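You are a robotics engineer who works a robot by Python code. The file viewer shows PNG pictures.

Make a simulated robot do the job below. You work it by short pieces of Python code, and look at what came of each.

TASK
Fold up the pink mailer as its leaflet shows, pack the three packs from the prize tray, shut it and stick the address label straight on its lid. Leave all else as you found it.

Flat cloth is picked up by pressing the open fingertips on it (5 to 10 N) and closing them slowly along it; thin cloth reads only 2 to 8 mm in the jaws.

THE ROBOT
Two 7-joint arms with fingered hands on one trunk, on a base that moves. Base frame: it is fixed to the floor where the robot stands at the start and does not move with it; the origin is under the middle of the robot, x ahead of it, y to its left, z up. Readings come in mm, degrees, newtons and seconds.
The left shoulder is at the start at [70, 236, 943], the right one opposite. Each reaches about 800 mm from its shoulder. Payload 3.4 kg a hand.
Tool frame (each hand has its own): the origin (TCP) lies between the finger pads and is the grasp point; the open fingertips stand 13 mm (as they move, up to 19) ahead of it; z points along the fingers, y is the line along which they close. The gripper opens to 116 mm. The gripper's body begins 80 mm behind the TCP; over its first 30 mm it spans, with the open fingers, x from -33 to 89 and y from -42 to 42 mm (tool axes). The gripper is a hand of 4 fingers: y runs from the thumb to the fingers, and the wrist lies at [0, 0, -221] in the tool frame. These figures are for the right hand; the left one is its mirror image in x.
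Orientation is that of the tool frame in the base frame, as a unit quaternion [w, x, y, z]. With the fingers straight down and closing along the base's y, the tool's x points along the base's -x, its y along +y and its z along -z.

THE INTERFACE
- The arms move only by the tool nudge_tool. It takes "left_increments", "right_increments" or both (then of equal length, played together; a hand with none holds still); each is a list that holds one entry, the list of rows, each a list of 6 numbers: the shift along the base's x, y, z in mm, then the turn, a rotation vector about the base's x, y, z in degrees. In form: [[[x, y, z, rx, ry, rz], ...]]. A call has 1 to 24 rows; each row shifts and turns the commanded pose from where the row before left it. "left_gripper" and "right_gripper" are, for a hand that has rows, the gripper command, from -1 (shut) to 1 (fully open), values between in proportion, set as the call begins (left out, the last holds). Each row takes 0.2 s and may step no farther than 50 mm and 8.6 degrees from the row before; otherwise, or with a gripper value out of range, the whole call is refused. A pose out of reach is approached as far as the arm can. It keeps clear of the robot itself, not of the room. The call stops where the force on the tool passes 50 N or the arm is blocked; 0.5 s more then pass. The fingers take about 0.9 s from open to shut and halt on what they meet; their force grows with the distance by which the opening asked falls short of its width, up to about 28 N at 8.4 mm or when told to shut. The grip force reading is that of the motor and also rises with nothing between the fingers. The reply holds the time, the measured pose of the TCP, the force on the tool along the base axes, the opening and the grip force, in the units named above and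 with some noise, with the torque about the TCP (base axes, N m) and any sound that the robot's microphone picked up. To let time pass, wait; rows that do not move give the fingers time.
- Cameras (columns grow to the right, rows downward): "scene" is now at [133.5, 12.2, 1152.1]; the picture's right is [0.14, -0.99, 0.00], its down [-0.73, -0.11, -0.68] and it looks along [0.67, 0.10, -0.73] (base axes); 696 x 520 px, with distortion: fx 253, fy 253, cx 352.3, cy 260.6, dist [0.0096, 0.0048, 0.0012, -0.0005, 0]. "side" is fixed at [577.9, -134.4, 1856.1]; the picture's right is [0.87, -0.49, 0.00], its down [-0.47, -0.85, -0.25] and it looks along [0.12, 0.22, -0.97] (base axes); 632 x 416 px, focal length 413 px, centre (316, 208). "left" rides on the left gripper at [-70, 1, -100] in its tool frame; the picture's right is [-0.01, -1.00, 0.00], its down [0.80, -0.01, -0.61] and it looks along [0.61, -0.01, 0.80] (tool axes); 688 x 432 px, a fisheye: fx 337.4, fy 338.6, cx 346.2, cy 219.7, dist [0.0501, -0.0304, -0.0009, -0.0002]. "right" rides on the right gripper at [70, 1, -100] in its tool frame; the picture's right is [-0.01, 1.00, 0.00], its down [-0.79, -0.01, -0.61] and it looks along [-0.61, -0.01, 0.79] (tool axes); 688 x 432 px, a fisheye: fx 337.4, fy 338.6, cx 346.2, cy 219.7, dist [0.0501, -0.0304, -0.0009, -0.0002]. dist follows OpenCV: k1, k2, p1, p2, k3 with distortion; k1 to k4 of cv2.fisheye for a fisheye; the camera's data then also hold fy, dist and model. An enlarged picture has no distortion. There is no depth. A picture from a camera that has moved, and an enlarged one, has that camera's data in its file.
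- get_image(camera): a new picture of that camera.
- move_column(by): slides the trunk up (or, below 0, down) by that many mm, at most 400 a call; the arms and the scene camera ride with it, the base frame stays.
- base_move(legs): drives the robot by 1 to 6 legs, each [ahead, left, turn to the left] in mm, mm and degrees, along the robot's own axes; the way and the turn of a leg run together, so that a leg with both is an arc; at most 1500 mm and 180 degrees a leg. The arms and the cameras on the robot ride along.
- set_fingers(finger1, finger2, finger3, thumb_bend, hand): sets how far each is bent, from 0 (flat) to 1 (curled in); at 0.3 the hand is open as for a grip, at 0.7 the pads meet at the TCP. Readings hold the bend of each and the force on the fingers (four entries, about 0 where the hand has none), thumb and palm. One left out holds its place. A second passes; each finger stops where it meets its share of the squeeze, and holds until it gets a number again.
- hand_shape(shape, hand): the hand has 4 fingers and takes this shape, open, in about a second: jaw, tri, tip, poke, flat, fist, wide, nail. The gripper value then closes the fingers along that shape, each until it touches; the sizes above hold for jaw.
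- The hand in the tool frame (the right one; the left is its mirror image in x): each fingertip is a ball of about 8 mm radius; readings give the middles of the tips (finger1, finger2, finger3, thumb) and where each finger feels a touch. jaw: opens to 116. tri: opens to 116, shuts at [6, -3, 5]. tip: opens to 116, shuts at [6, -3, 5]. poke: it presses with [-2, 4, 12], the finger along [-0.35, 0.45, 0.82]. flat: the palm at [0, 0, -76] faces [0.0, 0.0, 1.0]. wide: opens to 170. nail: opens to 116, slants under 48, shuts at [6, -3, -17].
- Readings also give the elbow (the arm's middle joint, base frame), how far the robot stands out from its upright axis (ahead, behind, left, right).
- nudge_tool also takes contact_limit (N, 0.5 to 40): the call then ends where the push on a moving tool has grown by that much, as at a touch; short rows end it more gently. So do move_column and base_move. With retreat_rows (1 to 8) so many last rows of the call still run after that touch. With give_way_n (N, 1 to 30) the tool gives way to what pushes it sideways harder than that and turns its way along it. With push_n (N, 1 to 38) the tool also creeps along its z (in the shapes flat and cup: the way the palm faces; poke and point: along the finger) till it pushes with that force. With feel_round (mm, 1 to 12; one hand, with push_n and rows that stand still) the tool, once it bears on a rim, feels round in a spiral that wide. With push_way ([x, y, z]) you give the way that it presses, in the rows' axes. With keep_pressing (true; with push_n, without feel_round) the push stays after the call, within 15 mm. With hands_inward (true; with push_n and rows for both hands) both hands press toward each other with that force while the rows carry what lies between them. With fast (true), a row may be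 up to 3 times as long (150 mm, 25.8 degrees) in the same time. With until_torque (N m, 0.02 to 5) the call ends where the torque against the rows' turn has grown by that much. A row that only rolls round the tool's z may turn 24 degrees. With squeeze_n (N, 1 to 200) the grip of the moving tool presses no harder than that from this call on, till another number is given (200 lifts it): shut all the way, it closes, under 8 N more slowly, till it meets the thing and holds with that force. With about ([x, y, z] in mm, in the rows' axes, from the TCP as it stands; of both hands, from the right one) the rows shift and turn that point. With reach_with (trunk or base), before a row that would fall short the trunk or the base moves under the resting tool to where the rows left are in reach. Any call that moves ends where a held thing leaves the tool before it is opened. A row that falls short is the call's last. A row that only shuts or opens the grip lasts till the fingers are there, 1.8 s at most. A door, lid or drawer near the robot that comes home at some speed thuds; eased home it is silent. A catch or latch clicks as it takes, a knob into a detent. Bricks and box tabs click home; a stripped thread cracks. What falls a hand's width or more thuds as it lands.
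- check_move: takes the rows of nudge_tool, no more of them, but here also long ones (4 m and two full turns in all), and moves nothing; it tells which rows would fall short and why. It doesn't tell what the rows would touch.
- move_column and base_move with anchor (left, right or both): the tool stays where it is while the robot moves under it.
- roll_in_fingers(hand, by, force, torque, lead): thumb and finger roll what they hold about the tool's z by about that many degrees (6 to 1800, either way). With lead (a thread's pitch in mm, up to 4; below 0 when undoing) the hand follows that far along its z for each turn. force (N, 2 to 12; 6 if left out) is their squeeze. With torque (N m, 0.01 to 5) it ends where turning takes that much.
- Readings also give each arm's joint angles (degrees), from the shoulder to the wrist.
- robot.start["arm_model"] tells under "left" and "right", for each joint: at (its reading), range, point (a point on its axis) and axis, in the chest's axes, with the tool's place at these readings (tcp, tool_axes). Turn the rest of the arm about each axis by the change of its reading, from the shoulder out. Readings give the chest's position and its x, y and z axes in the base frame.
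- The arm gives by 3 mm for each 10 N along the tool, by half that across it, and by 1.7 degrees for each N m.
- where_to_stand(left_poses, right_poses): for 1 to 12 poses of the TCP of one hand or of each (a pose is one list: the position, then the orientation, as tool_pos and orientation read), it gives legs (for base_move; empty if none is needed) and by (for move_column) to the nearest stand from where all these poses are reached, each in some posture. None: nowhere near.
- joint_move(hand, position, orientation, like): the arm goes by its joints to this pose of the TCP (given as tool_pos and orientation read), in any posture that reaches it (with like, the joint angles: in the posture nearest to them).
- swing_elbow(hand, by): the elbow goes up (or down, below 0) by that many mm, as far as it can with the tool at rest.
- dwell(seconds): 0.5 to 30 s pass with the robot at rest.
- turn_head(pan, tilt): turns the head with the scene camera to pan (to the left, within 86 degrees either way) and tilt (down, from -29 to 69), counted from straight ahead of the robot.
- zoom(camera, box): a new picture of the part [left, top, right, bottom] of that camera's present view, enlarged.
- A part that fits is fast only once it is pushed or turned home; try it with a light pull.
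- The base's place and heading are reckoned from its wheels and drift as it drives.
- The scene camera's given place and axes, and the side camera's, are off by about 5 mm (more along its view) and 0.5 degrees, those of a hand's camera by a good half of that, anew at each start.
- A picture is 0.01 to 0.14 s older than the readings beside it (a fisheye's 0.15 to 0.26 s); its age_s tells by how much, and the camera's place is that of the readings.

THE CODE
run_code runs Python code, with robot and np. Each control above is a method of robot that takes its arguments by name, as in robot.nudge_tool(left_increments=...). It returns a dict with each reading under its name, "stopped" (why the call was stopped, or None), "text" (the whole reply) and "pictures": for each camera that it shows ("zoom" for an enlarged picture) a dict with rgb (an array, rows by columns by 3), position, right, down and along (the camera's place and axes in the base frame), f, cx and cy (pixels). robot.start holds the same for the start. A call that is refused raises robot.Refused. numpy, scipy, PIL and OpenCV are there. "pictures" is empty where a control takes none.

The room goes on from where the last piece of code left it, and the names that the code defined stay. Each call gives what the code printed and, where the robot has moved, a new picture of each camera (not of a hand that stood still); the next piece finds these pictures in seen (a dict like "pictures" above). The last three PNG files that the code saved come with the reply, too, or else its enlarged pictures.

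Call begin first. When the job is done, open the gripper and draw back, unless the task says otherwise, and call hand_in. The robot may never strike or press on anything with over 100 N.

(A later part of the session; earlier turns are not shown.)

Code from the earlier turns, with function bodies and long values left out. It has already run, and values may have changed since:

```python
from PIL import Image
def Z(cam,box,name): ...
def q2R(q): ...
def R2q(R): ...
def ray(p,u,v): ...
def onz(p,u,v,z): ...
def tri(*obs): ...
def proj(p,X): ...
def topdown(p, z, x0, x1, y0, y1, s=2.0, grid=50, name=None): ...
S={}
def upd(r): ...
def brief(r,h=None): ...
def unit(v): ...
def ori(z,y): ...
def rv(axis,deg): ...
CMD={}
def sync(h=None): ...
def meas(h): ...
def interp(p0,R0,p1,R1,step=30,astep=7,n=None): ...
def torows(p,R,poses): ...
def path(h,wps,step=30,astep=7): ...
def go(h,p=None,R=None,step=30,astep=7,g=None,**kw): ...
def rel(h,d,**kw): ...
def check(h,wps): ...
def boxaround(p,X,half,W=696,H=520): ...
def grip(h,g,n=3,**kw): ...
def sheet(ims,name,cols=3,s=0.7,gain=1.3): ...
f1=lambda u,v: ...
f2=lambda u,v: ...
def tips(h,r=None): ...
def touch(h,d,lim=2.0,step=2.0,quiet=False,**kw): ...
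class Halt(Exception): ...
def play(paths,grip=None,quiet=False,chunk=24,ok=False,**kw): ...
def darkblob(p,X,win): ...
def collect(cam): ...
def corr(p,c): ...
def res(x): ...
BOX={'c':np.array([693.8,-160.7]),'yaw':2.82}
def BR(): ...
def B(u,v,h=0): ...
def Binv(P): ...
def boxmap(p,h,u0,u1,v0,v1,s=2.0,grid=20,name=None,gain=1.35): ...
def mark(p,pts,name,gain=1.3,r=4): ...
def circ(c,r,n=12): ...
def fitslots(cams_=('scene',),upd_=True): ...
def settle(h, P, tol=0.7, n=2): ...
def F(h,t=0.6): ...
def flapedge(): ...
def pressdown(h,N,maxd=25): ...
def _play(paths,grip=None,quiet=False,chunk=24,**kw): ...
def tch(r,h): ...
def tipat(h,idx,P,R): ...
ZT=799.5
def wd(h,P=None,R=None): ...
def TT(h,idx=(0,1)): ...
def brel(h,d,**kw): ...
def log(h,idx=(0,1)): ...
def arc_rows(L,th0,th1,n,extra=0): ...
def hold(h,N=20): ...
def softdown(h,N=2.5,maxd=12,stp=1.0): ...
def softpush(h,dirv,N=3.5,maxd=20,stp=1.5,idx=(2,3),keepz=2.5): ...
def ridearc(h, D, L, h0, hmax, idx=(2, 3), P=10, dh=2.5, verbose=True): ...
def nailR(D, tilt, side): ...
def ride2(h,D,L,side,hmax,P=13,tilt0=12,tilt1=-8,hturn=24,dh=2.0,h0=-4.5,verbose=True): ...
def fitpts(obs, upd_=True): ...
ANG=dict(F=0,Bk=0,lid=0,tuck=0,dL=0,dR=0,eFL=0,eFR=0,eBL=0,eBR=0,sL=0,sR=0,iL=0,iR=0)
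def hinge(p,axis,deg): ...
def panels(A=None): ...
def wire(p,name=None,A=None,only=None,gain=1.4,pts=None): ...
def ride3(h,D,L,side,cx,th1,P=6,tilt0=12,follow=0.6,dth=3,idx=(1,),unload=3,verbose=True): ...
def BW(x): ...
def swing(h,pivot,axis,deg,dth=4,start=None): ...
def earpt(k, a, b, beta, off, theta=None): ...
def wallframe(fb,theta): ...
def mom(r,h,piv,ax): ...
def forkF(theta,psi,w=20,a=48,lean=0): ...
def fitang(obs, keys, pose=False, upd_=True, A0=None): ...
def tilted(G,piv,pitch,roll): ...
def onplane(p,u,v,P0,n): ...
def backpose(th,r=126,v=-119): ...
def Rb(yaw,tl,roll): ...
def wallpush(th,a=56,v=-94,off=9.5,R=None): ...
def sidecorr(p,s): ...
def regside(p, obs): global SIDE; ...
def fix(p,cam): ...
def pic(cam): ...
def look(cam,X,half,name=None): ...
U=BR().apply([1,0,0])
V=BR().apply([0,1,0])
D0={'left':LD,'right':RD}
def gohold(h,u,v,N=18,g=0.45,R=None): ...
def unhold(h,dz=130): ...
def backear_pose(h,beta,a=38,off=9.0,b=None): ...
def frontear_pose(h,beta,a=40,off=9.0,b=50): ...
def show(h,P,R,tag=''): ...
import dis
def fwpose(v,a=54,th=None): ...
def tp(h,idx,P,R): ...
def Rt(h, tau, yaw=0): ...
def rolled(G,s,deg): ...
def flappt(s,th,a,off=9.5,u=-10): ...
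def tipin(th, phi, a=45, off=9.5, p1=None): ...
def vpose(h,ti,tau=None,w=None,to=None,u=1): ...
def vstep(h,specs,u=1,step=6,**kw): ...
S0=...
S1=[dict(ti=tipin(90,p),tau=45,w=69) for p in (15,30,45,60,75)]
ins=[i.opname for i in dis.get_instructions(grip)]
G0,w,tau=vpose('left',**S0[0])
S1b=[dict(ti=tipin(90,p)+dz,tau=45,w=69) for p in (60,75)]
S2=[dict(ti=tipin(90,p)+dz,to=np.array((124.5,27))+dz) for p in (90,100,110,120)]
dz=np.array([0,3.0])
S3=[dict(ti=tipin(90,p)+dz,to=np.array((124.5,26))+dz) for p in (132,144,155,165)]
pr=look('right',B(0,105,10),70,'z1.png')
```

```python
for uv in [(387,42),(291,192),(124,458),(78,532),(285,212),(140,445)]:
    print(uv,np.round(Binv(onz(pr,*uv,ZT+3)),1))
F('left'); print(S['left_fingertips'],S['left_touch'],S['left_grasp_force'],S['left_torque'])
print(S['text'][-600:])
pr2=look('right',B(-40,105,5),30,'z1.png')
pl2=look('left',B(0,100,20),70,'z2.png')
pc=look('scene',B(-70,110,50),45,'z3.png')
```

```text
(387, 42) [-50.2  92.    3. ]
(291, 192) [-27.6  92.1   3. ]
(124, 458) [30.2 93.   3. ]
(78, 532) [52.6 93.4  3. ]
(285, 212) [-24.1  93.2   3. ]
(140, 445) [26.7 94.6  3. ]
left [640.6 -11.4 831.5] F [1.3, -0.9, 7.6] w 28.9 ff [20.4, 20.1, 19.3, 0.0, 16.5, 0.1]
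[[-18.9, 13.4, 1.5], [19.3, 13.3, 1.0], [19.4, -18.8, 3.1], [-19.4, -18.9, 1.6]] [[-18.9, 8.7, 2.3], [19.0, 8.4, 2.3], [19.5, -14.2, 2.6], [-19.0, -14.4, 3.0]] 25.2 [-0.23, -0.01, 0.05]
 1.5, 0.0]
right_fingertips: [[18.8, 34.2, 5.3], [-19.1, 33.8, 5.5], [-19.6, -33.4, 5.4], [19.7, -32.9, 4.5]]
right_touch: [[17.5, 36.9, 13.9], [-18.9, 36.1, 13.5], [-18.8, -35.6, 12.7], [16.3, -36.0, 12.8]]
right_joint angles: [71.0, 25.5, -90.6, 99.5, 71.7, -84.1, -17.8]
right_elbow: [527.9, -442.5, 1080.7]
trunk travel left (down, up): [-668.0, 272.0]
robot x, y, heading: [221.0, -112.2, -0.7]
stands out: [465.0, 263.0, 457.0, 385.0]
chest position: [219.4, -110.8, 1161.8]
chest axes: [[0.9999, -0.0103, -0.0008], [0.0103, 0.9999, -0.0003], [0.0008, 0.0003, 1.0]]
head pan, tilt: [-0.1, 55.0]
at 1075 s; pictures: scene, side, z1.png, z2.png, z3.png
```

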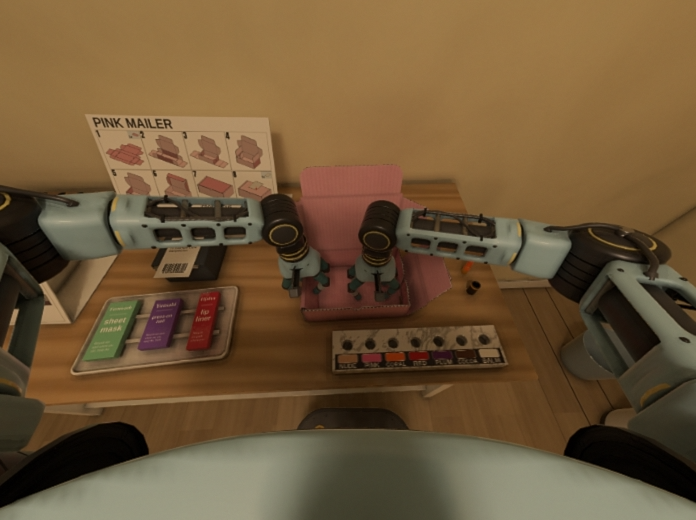

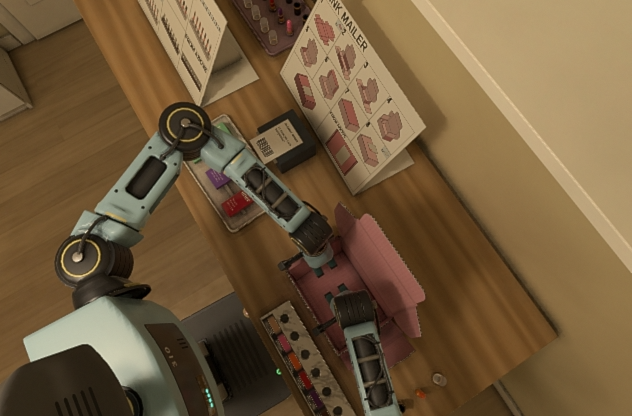

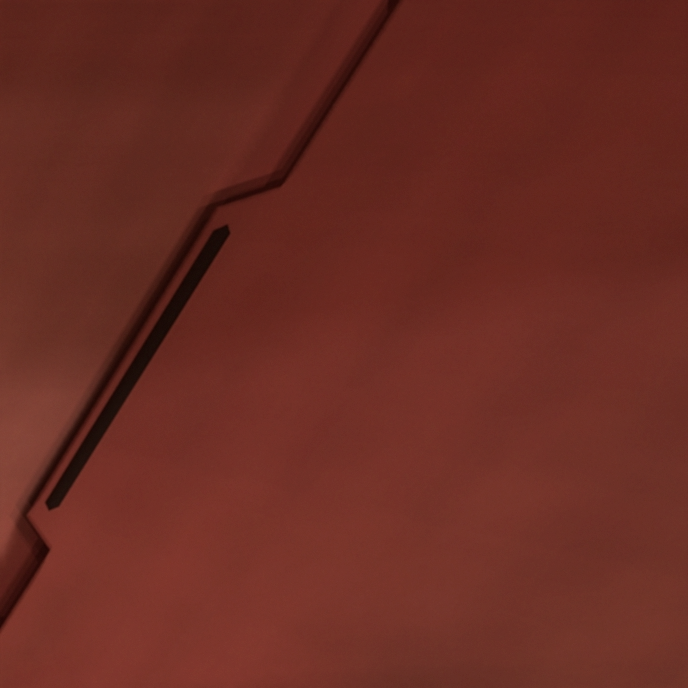

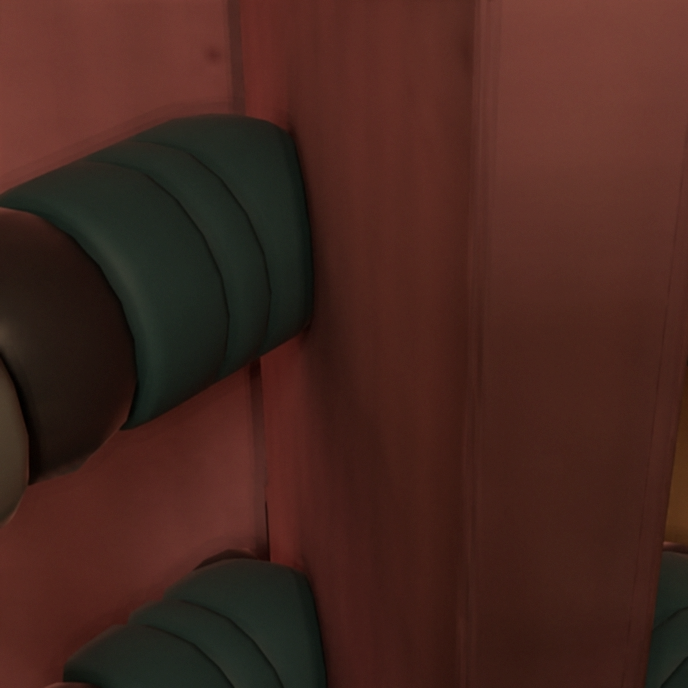

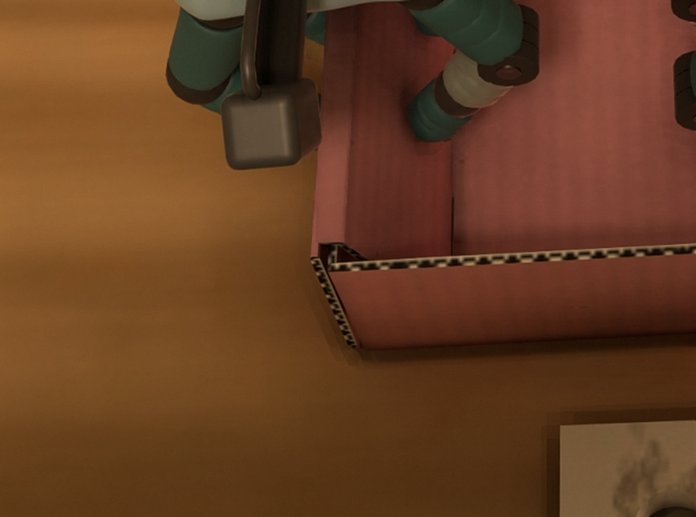

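```python
def st(h,r=None):
    T=[Binv(x) for x in tips(h)]
    print('w %.0f'%S[h+'_gripper_width'],'in',np.round(np.mean(T[:2],0)[1:],1),'out',np.round(np.mean(T[2:],0)[1:],1),'F',np.round(BR().inv().apply(S[h+'_ft_force']),1),'M',S[h+'_torque'],S[h+'_finger forces'],(r or {}).get('stopped') or '',[l for l in S['text'].split('\n') if 'sound' in l or 'click' in l or 'heard' in l])
piv=np.mean(tips('left')[2:],0)
Gs=CMD['left']
for d,lift in ((0,1.5),(3,2),(6,2),(9,2)):
    q=rv(U,-d)
    Gn=(piv+q.apply(Gs[0]-piv)+[0,0,lift],q*Gs[1])
    r=play({'left':path('left',[Gn])+[Gn]},quiet=True,ok=True); st('left',r)
pr2=look('right',B(0,100,10),70,'z1.png')
```

```text
w 29 in [91.6 32.1] out [123.5  28. ] F [ 3.1 -2.4  5. ] M [-0.21, -0.07, 0.02] [19.3, 20.1, 18.5, 0.1, 15.5, 0.0]  []
w 28 in [95.2 32.7] out [124.5  27.5] F [ 0.   0.4 -0.1] M [-0.07, -0.09, 0.09] [14.2, 15.1, 16.0, 0.1, 12.8, 0.0]  []
w 27 in [95.7 33.6] out [124.9  26.9] F [ 1.8  2.2 -0.2] M [0.02, -0.02, 0.05] [11.0, 11.3, 14.3, 0.0, 10.1, 0.1]  []
w 26 in [96.1 33.4] out [125.  26.] F [2.3 2.3 0.2] M [0.06, -0.02, 0.12] [9.0, 9.1, 12.1, 0.0, 7.7, 0.0]  []
at 1079 s; pictures: scene, left, side, z1.png
```

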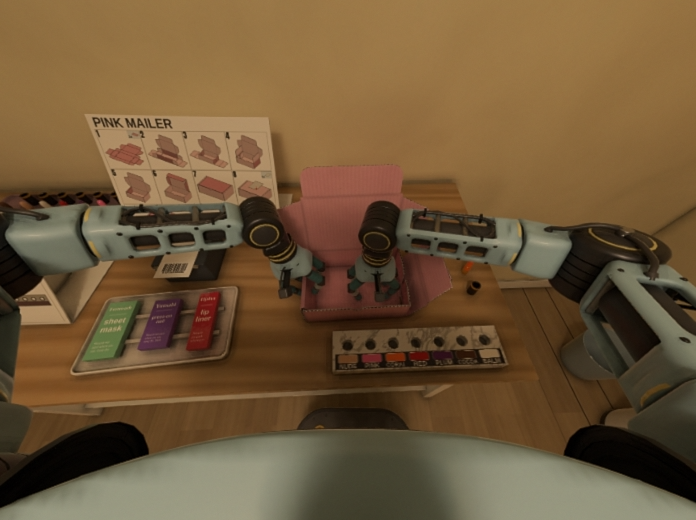

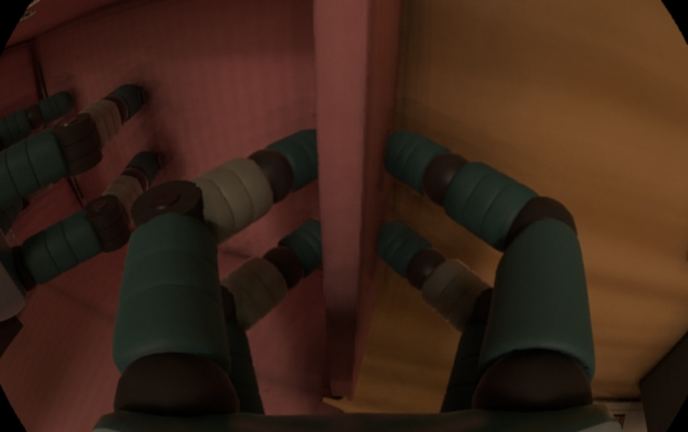

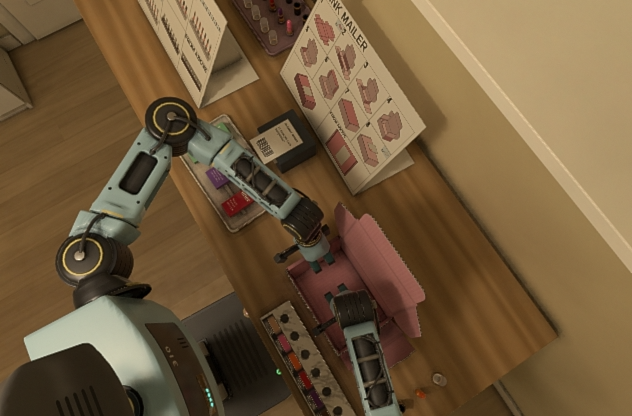

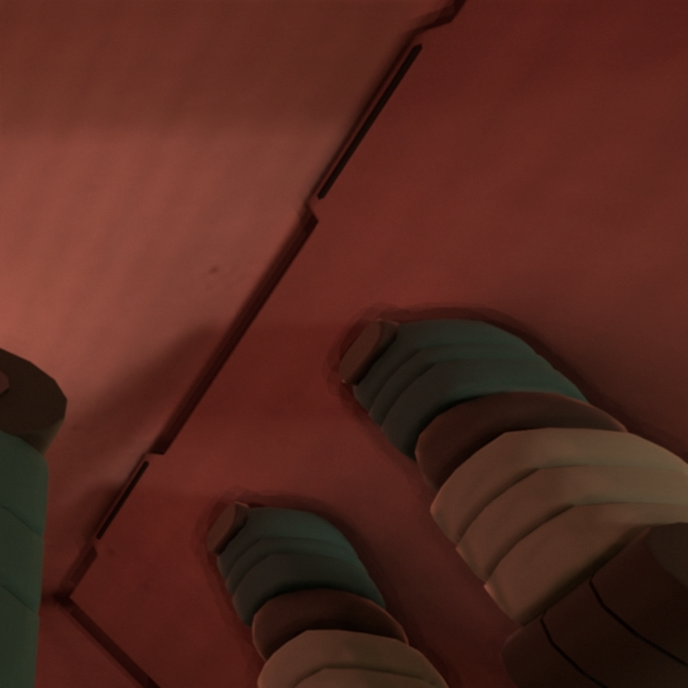

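```python
for w in (14,0):
    r=play({'left':[CMD['left']]*4},grip={'left':w/58-1},quiet=True,ok=True); st('left',r)
pr2=look('right',B(0,100,10),70,'z1.png')
print(S['text'][:300])
```

```text
w 23 in [102.9  33.9] out [122.3  27.9] F [ 0.8  5.9 -0.1] M [0.14, 0.07, 0.11] [14.7, 13.9, 20.2, 0.0, 14.4, 0.1]  []
w 23 in [102.8  33.7] out [122.2  27.8] F [ 2.1  6.  -1.1] M [0.07, 0.02, 0.07] [14.1, 14.3, 19.7, 0.0, 14.7, 0.0]  []
t: 1081.7
left_tool_pos: [640.2, -6.8, 831.2]
left_orientation: [0.119, 0.993, 0.024, 0.003]
left_ft_force: [1.9, 6.1, -1.1]
left_mean force: [1.21, 5.74, -0.47]
left_torque: [0.07, 0.02, 0.07]
left_gripper_width: 23.0
left_grasp_force: 27.8
left_shape: jaw
left_bend: [0.72, 0.72, 0.68, 0.62]
left_f
at 1082 s; pictures: scene, left, side, z1.png
```

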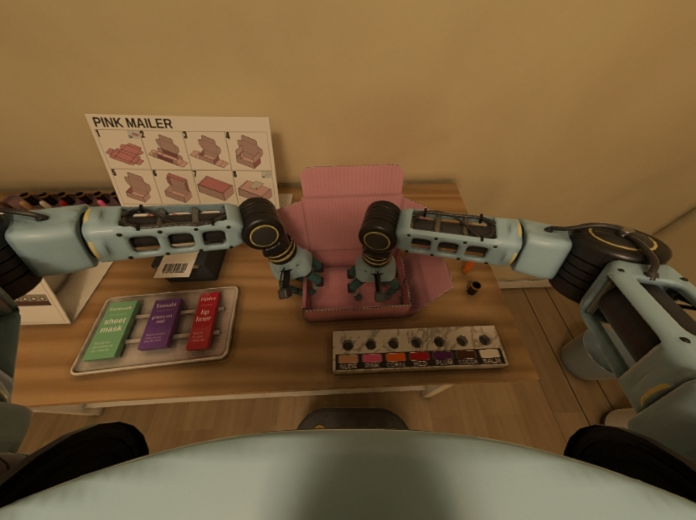

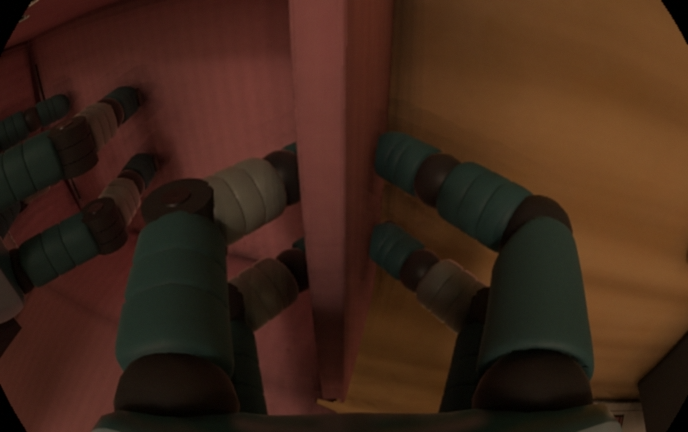

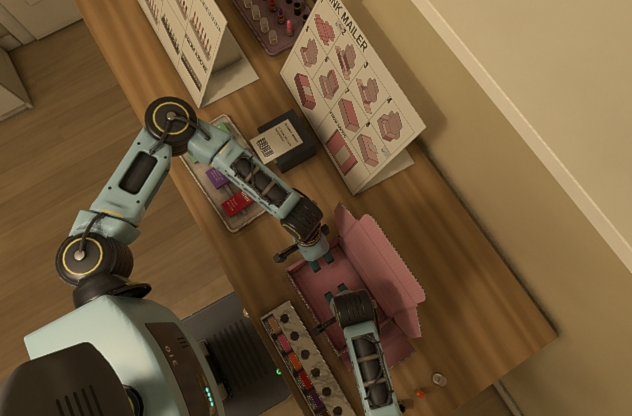

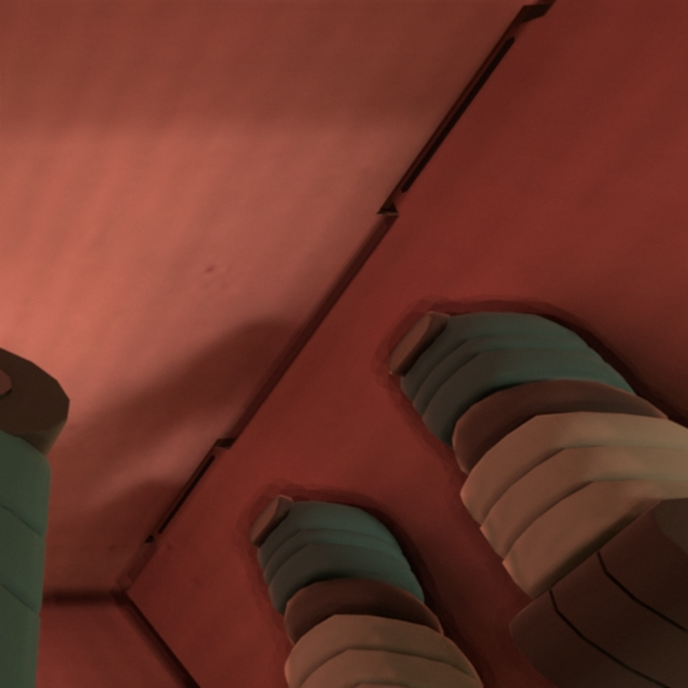

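```python
for uv in [(513,40),(404,190),(213,455),(150,538),(395,213),(230,445)]:
    print(uv,np.round(Binv(onz(pr2,*uv,ZT+3)),1))
print([l.split(':')[0] for l in S['text'].split('\n')])
for i in range(3):
    Gn=(CMD['left'][0]+V*1.5,CMD['left'][1])
    r=play({'left':[Gn]*3},quiet=True,ok=True); st('left',r)
pr2=look('right',B(0,100,10),70,'z1.png')
```

```text
(513, 40) [-50.4 111.    3. ]
(404, 190) [-28.  111.2   3. ]
(213, 455) [ 28.8 111.9   3. ]
(150, 538) [ 53.6 111.5   3. ]
(395, 213) [-24.  112.5   3. ]
(230, 445) [ 26.1 113.9   3. ]
['t', 'left_tool_pos', 'left_orientation', 'left_ft_force', 'left_mean force', 'left_torque', 'left_gripper_width', 'left_grasp_force', 'left_shape', 'left_bend', 'left_finger forces', 'left_fingertips', 'left_touch', 'left_joint angles', 'left_elbow', 'right_tool_pos', 'right_orientation', 'right_ft_force', 'right_mean force', 'right_still pressing with', 'right_torque', 'right_gripper_width', 'right_grasp_force', 'right_shape', 'right_bend', 'right_finger forces', 'right_fingertips', 'right_touch', 'right_joint angles', 'right_elbow', "left joints allow a turn about the tool's z of", 'trunk travel left (down, up)', 'robot x, y, heading', 'stands out', 'chest position', 'chest axes', 'head pan, tilt']
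w 23 in [103.   33.9] out [122.4  28. ] F [ 1.7  3.3 -0.1] M [0.11, 0.01, 0.1] [15.0, 14.2, 19.1, 0.0, 14.0, 0.0]  []
w 23 in [102.6  35.1] out [122.7  28.9] F [ 1.6  0.7 -0.7] M [0.06, 0.0, 0.11] [14.8, 14.9, 18.1, 0.0, 11.9, 0.0]  []
w 22 in [102.6  34.6] out [123.   29.2] F [ 0.3 -2.8 -0.1] M [0.09, 0.06, 0.11] [16.0, 15.2, 17.2, 0.0, 11.4, 0.1]  []
at 1085 s; pictures: scene, side, z1.png
```

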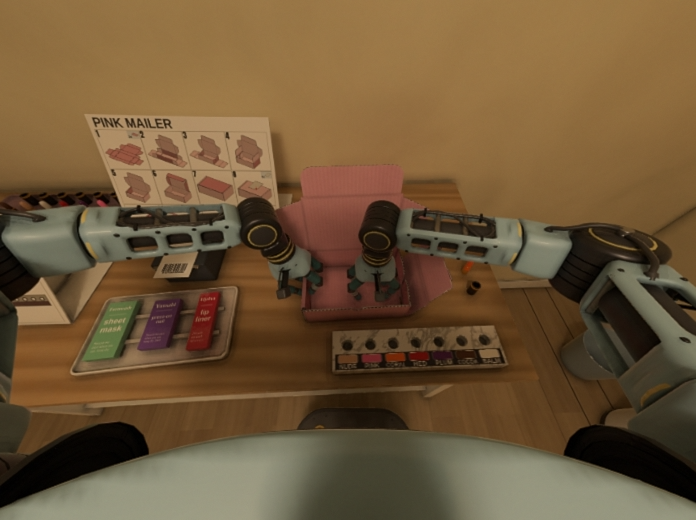

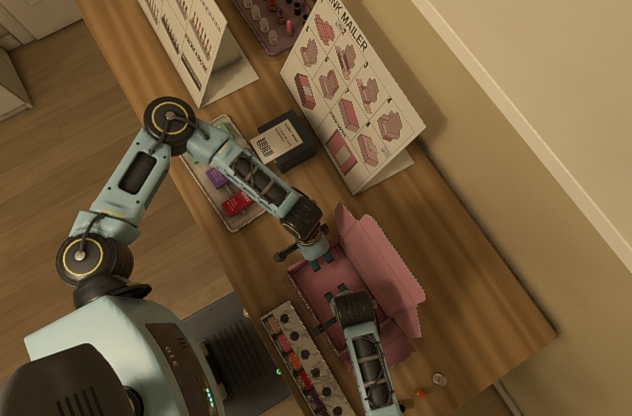

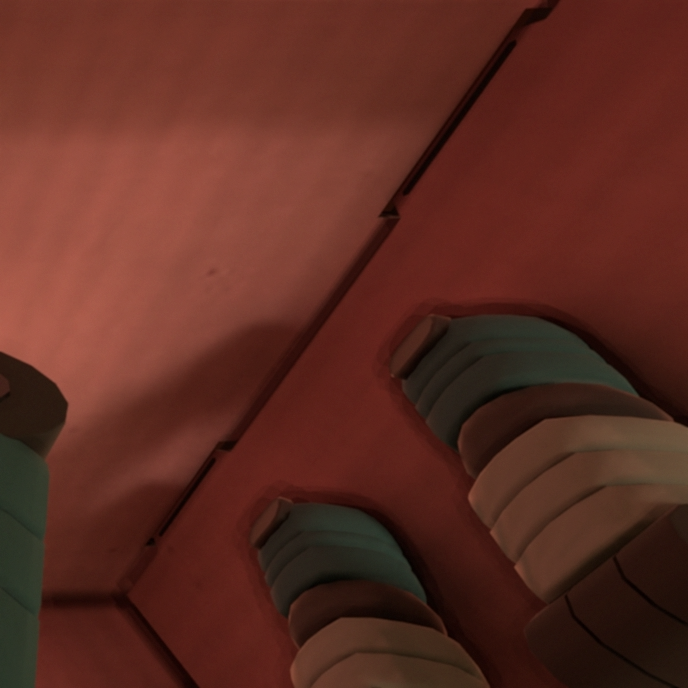

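```python
STD=set(l.split(':')[0] for l in S['text'].split('\n'))
def odd(): return [l for l in S['text'].split('\n') if l.split(':')[0] not in STD and 'joints allow' not in l]
def enh(p,name,lo=1,hi=99.5):
    a=p['rgb'].astype(float); l,h_=np.percentile(a,lo),np.percentile(a,hi)
    Image.fromarray((np.clip((a-l)/(h_-l),0,1)**0.75*255).astype(np.uint8)).save(name)
p1=look('right',B(-38,109,4),22); enh(p1,'z1.png')
p2=look('right',B(42,109,4),24); enh(p2,'z2.png')
p3=look('right',B(-38,-109,4),24); enh(p3,'z3.png')
```

```text
at 1085 s; pictures: z1.png, z2.png, z3.png
```

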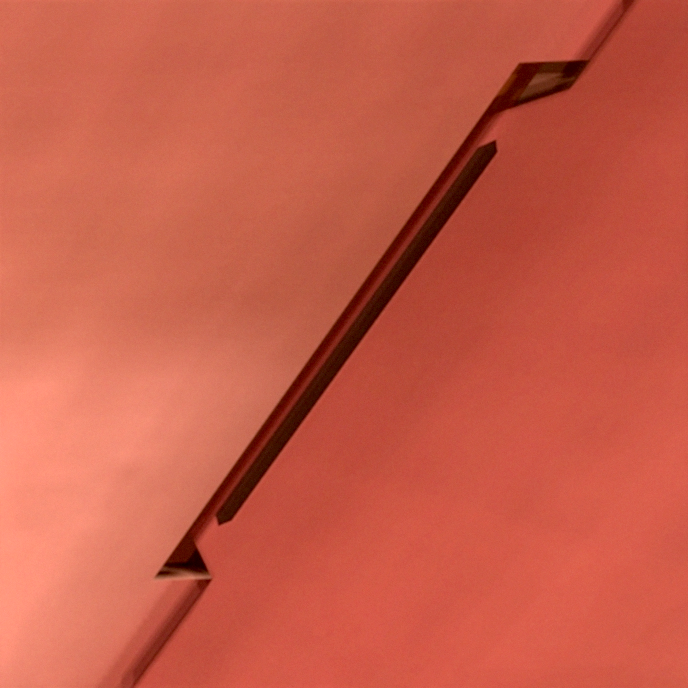

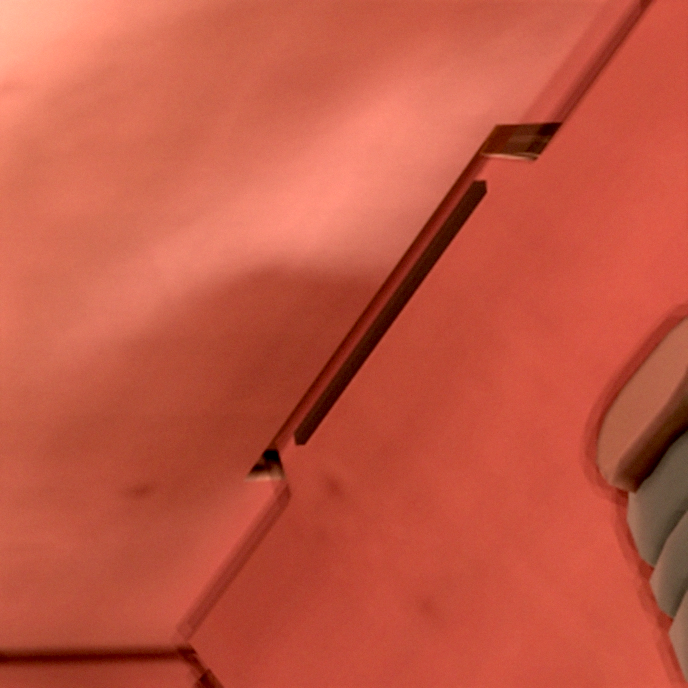

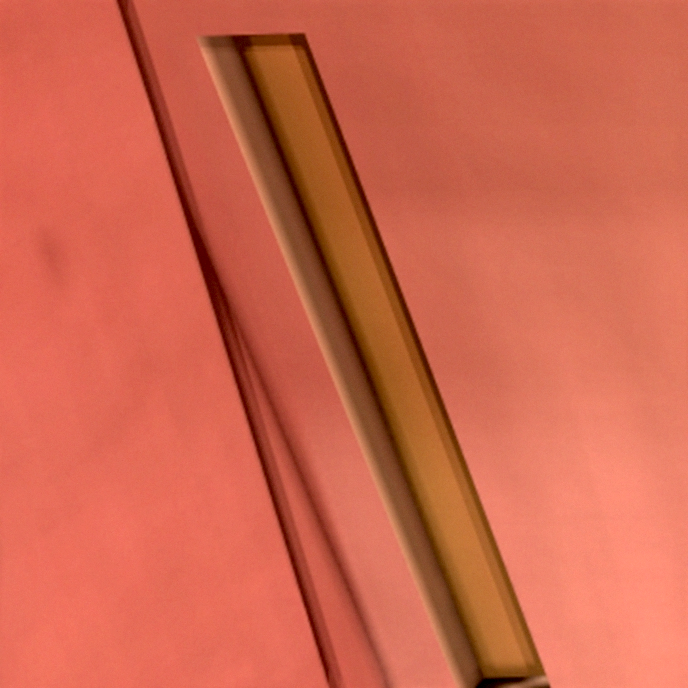

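```python
piv=np.mean(tips('left'),0); Gs=CMD['left']
for d,dn in ((4,0),(8,0.5),(12,1),(14,2)):
    q=rv(U,d)
    Gn=(piv+q.apply(Gs[0]-piv)-[0,0,dn]-V*0.7,q*Gs[1])
    r=play({'left':path('left',[Gn])+[Gn]},quiet=True,ok=True); st('left',r); print(odd())
p1=look('right',B(-38,109,4),22); enh(p1,'z1.png')
p2=look('right',B(42,109,4),24); enh(p2,'z2.png')
```

```text
w 22 in [102.5  35. ] out [122.3  30.9] F [-0.8 -1.  -1. ] M [-0.01, 0.06, 0.09] [15.3, 15.6, 17.5, 0.0, 12.1, 0.0]  []
[]
w 22 in [102.2  33.3] out [123.2  29.9] F [ 0.8  0.5 -0.8] M [-0.03, 0.06, 0.12] [15.8, 15.4, 18.7, 0.0, 12.4, 0.1]  []
[]
w 22 in [102.5  31.5] out [123.7  29.5] F [0.7 0.8 0.1] M [-0.1, 0.08, 0.09] [15.5, 15.8, 19.8, 0.0, 13.0, 0.0]  []
[]
w 22 in [103.   31.7] out [123.7  29.9] F [0.9 1.7 0.8] M [-0.1, 0.04, 0.14] [15.6, 15.5, 20.5, 0.0, 12.3, 0.0]  []
[]
at 1091 s; pictures: scene, left, side, z1.png, z2.png
```

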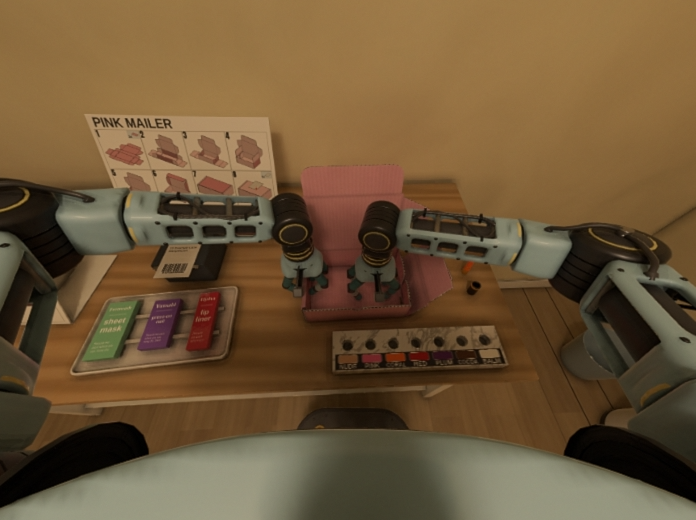

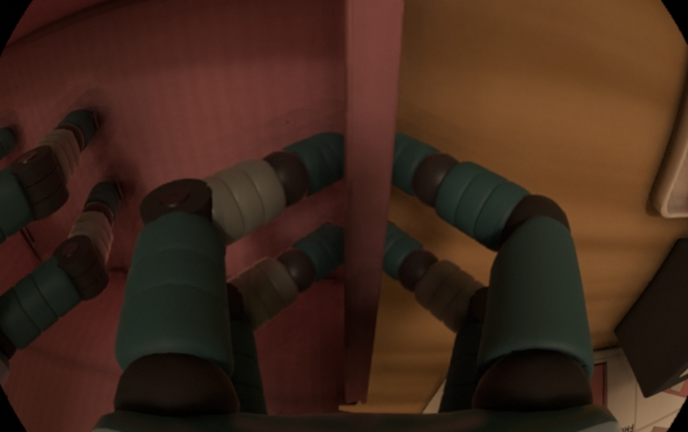

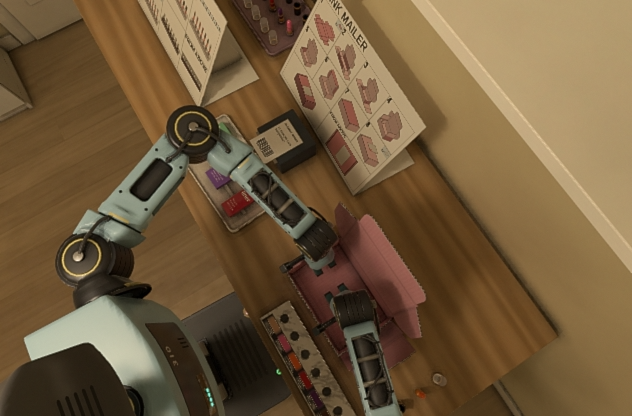

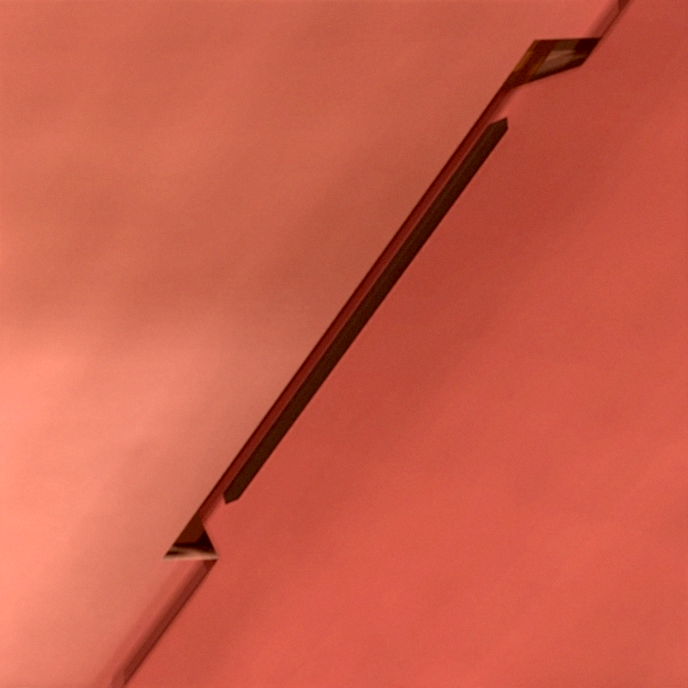

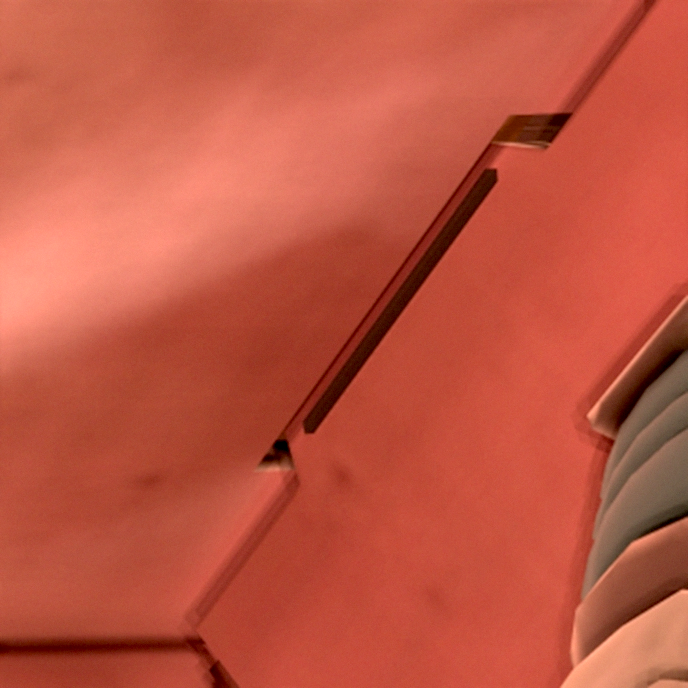

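```python
for dn in (1.5,1.5):
    Gn=(CMD['left'][0]-[0,0,dn],CMD['left'][1])
    r=play({'left':[Gn]*2},quiet=True,ok=True); st('left',r); print(odd())
Gn=(CMD['left'][0]+[0,0,3],CMD['left'][1])
for w in (18,26,40):
    r=play({'left':[Gn]*3},grip={'left':w/58-1},quiet=True,ok=True); st('left',r); print(odd())
p1=look('right',B(-38,109,4),22); enh(p1,'z1.png')
pr2=look('right',B(0,100,20),90,'z2.png')
pc=look('scene',B(-50,110,50),70,'z3.png')
```

```text
w 22 in [102.8  30.8] out [123.6  29.4] F [0.8 1.8 0.8] M [-0.08, 0.08, 0.18] [15.5, 15.2, 20.6, 0.0, 12.3, 0.0]  []
[]
w 22 in [103.   30.3] out [123.6  29.2] F [ 1.1 -0.2  0. ] M [-0.07, 0.05, 0.15] [16.4, 16.0, 20.6, 0.0, 12.1, 0.0]  []
[]
w 23 in [103.3  30.4] out [125.2  29.9] F [0.6 1.4 0. ] M [-0.03, 0.1, 0.12] [4.1, 3.7, 7.9, 0.0, 1.8, 0.0]  ['heard: click, click']
['heard: click, click']
w 26 in [100.8  30.5] out [125.7  31.1] F [0.6 1.6 0.7] M [-0.01, 0.01, 0.04] [0.6, 0.4, 1.5, 0.0, 0.2, 0.0]  ['heard: click, click, click, click']
['heard: click, click, click, click']
w 40 in [83.7 26. ] out [138.8  26.8] F [0.5 0.3 0.3] M [0.0, 0.02, 0.02] [0.1, 0.0, 0.1, 0.0, 0.1, 0.0]  ['heard: click, click']
['heard: click, click']
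at 1098 s; pictures: scene, left, side, z1.png, z2.png, z3.png
```

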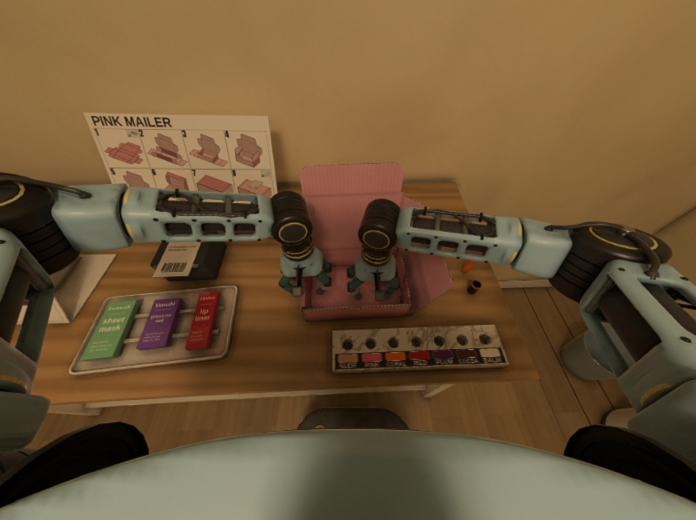

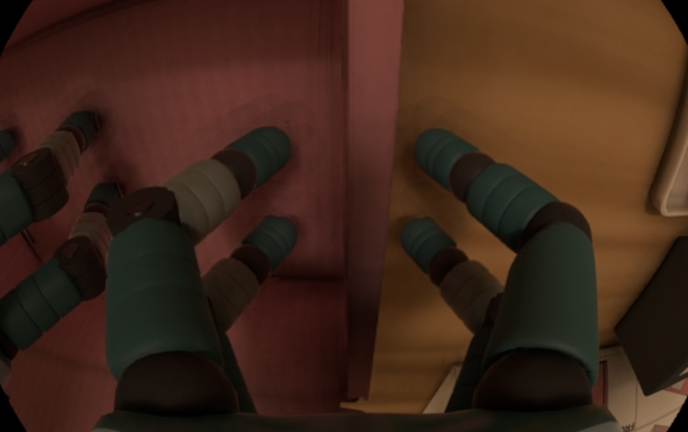

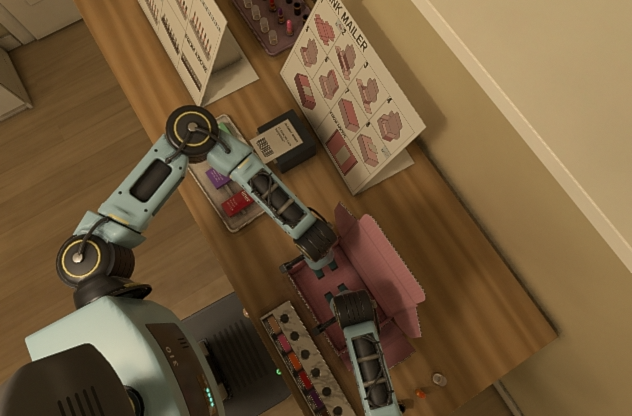

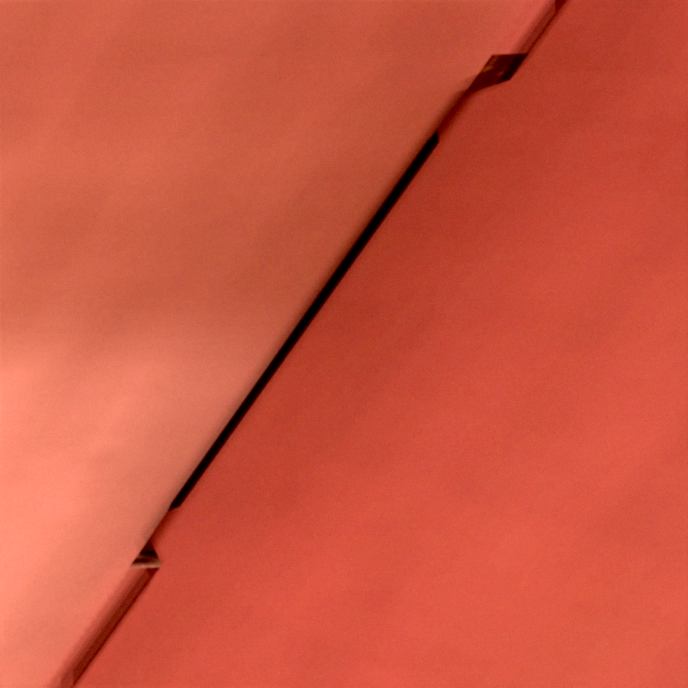

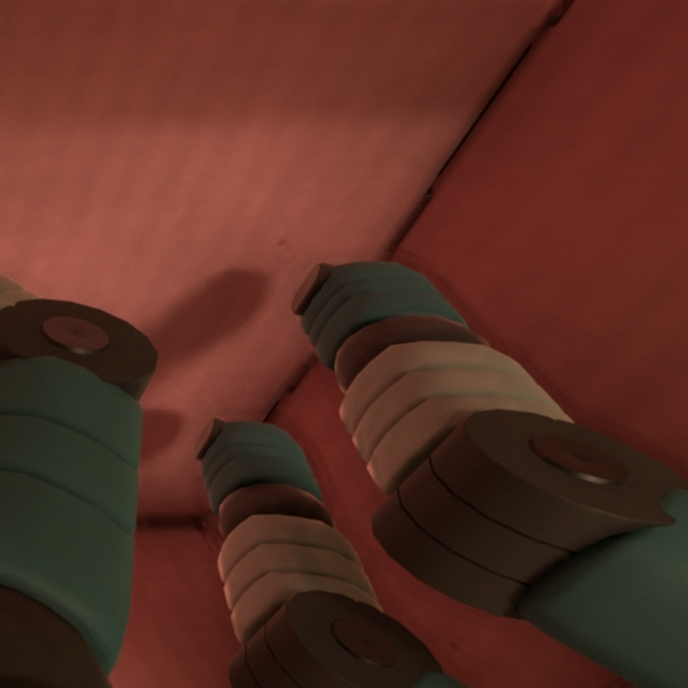

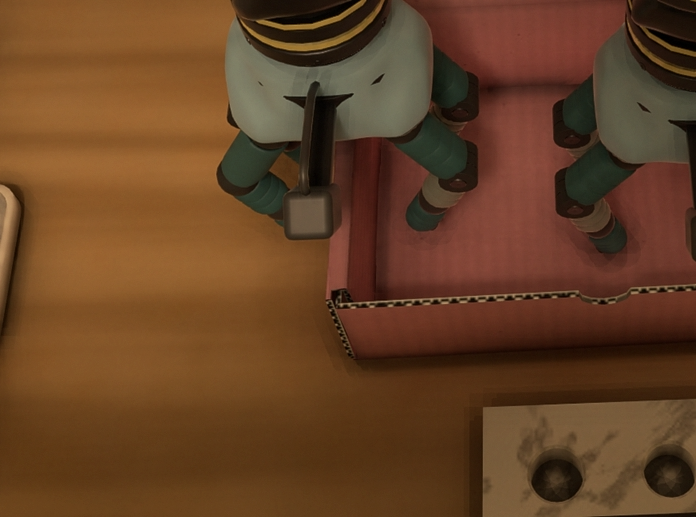

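```python
upd(robot.dwell(seconds=1.5)); print(odd())
unhold('right'); print(odd())
ANG['sL']=90; ANG['iL']=180
GL=(B(1,112.5,40),BR()*D0['left'])
r=play({'left':path('left',[GL],step=5,astep=3)},quiet=True,ok=True); settle('left',GL[0]); st('left',r)
grip('left',-1,n=6,squeeze_n=8,quiet=True,ok=True); st('left'); print(odd())
P,R=CMD['left']
r=play({'left':path('left',[(P+[0,40,0],R)],step=6)},quiet=True,ok=True); st('left',r); print(odd())
grip('left',40/58-1,n=4,squeeze_n=200,quiet=True,ok=True); print(odd())
BOX['c']=BOX['c']+[0,40]
P,R=CMD['left']
r=play({'left':path('left',[(P+[0,0,90],R),(B(-10,40,165),BR()*D0['left'])],step=20),'right':path('right',[(B(-10,-150,200),Rt('right',15)),(B(0,-250,190),Rt('right',45))],step=25)},quiet=True)
pl=pic('left'); wire(pl,'lw.png')
pc=look('scene',B(20,0,80),200); wire(pc,'z1w.png')
ps=look('side',B(20,0,60),200); wire(ps,'z2w.png')
```

```text
[]
[]
w 40 in [83.8 34.8] out [138.9  35.7] F [-0.  -0.1 -0.6] M [0.0, -0.02, -0.03] [0.0, 0.0, 0.0, 0.1, 0.1, 0.0]  []
w 8 in [103.1  36.3] out [123.8  36.4] F [-0.2  0.6 -0.1] M [0.02, 0.02, 0.01] [7.4, 6.1, 6.0, 0.1, 7.6, 0.0]  []
[]
w 8 in [144.6  37.3] out [165.3  37.4] F [0.  0.  0.2] M [-0.02, 0.02, -0.02] [7.6, 6.2, 6.1, 0.0, 7.7, 0.0]  []
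[]
[]
at 1117 s; pictures: scene, right, left, side, lw.png, z1w.png, z2w.png
```

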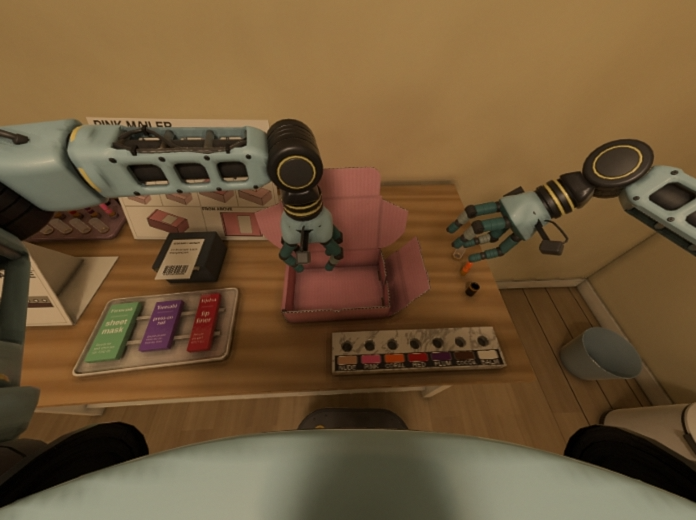

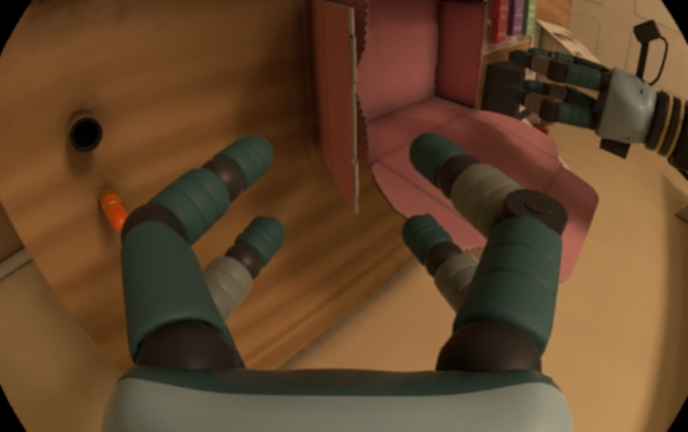

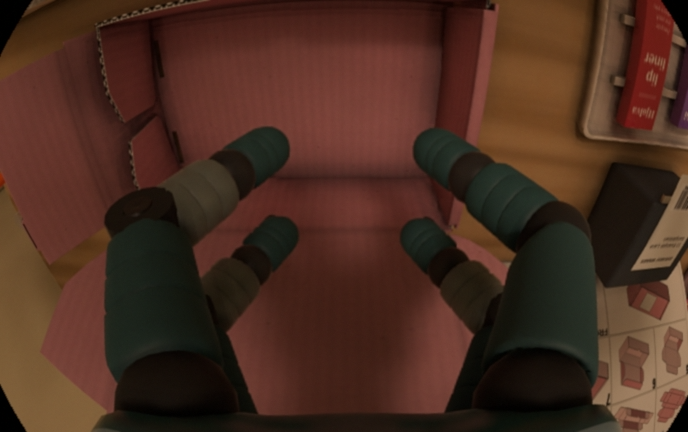

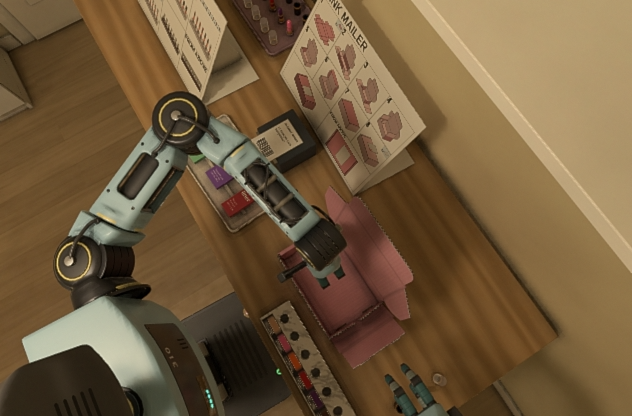

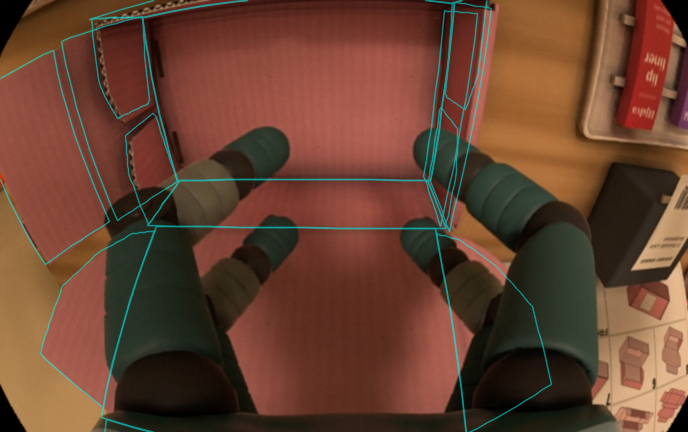

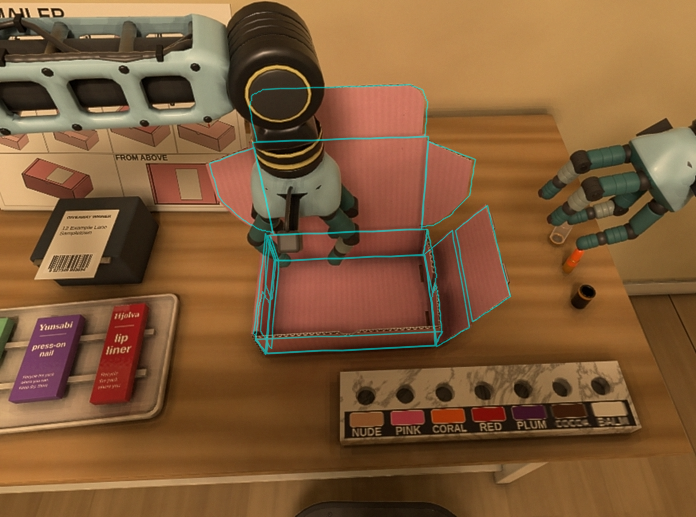

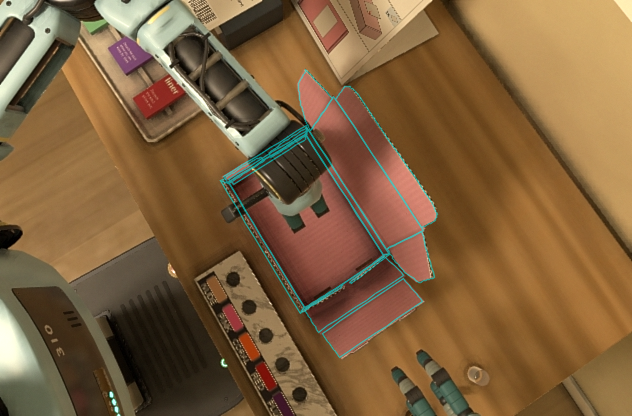

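```python
BOX['c']=BOX['c']+[0,1.5]
gohold('left',-5,35,N=18,g=-0.14)
G0,w,tau=vpose('right',**S0[0])
grip('right',w/58-1,n=3,quiet=True)
check('right',[(G0[0]-V*25+[0,0,45],G0[1])]+[vpose('right',**sp)[0] for sp in S0+S1+S2+S3])
r=play({'right':path('right',[(G0[0]-V*25+[0,0,55],G0[1]),(G0[0]-V*8+[0,0,8],G0[1])],step=15,astep=5)},quiet=True)
vstep('right',S0+S1[:2])
pc=look('scene',B(30,-100,90),120,'z1.png')
ps=look('side',B(30,-80,60),140,'z2.png')
```

```text
left [635.9 -39.4 815.9] F [-0.6, 2.7, 17.5] w 49.4 ff [2.2, 7.7, 1.2, 0.1, 6.7, 0.1]
right every row is in reach
right fingertips at the last pose, as now bent (base frame): [[625.0, -155.0, 826.0], [663.0, -154.0, 826.0], [665.0, -210.0, 821.0], [627.0, -211.0, 821.0]]
w 40/38 tau 58 in [-207.8   86.4] cmd [204.7  93.1] out [-237.1   39.2] F [ 0.1  0.8 -0.4] [0.1, 0.0, 0.1, 0.1, 0.0, 0.0]  []
w 40/38 tau 58 in [-193.1   96.3] cmd [190.6 103.7] out [-222.3   49. ] F [-0.6  0.   1.2] [0.1, 0.0, 0.0, 0.0, 0.0, 0.1]  []
w 44/42 tau 56 in [-179.7  106.4] cmd [175.2 112.3] out [-213.4   57.2] F [-0.3 -1.4  0. ] [0.2, 0.0, 0.1, 0.0, 0.0, 0.0]  []
w 52/51 tau 52 in [-162.8  111.3] cmd [158.7 117.6] out [-203.7   57.9] F [-0.7 -0.3 -1. ] [0.2, 0.0, 0.0, 0.1, 0.0, 0.0]  []
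w 60/61 tau 48 in [-144.9  114.4] cmd [141.8 120.5] out [-196.   58.] F [-0.4 -0.6  0. ] [0.4, 0.0, 0.1, 0.0, 0.1, 0.0]  []
w 69/70 tau 45 in [-128.   115.2] cmd [125. 122.] out [-188.2   54.8] F [ 0.2 -1.1 -0.2] [0.5, 0.1, 0.1, 0.1, 0.1, 0.0]  []
w 69/69 tau 45 in [-116.7  116.6] cmd [112.1 122.9] out [-176.3   56.6] F [ 0.4 -1.5  0.6] [0.7, 0.5, 0.1, 0.0, 0.1, 0.1]  []
w 69/70 tau 45 in [-101.6  114.1] cmd [ 99.3 120.5] out [-161.5   53.8] F [ 0.6 -2.3  1.4] [1.3, 1.0, 0.0, 0.0, 0.1, 0.1]  []
at 1136 s; pictures: scene, right, left, side, z1.png, z2.png
```

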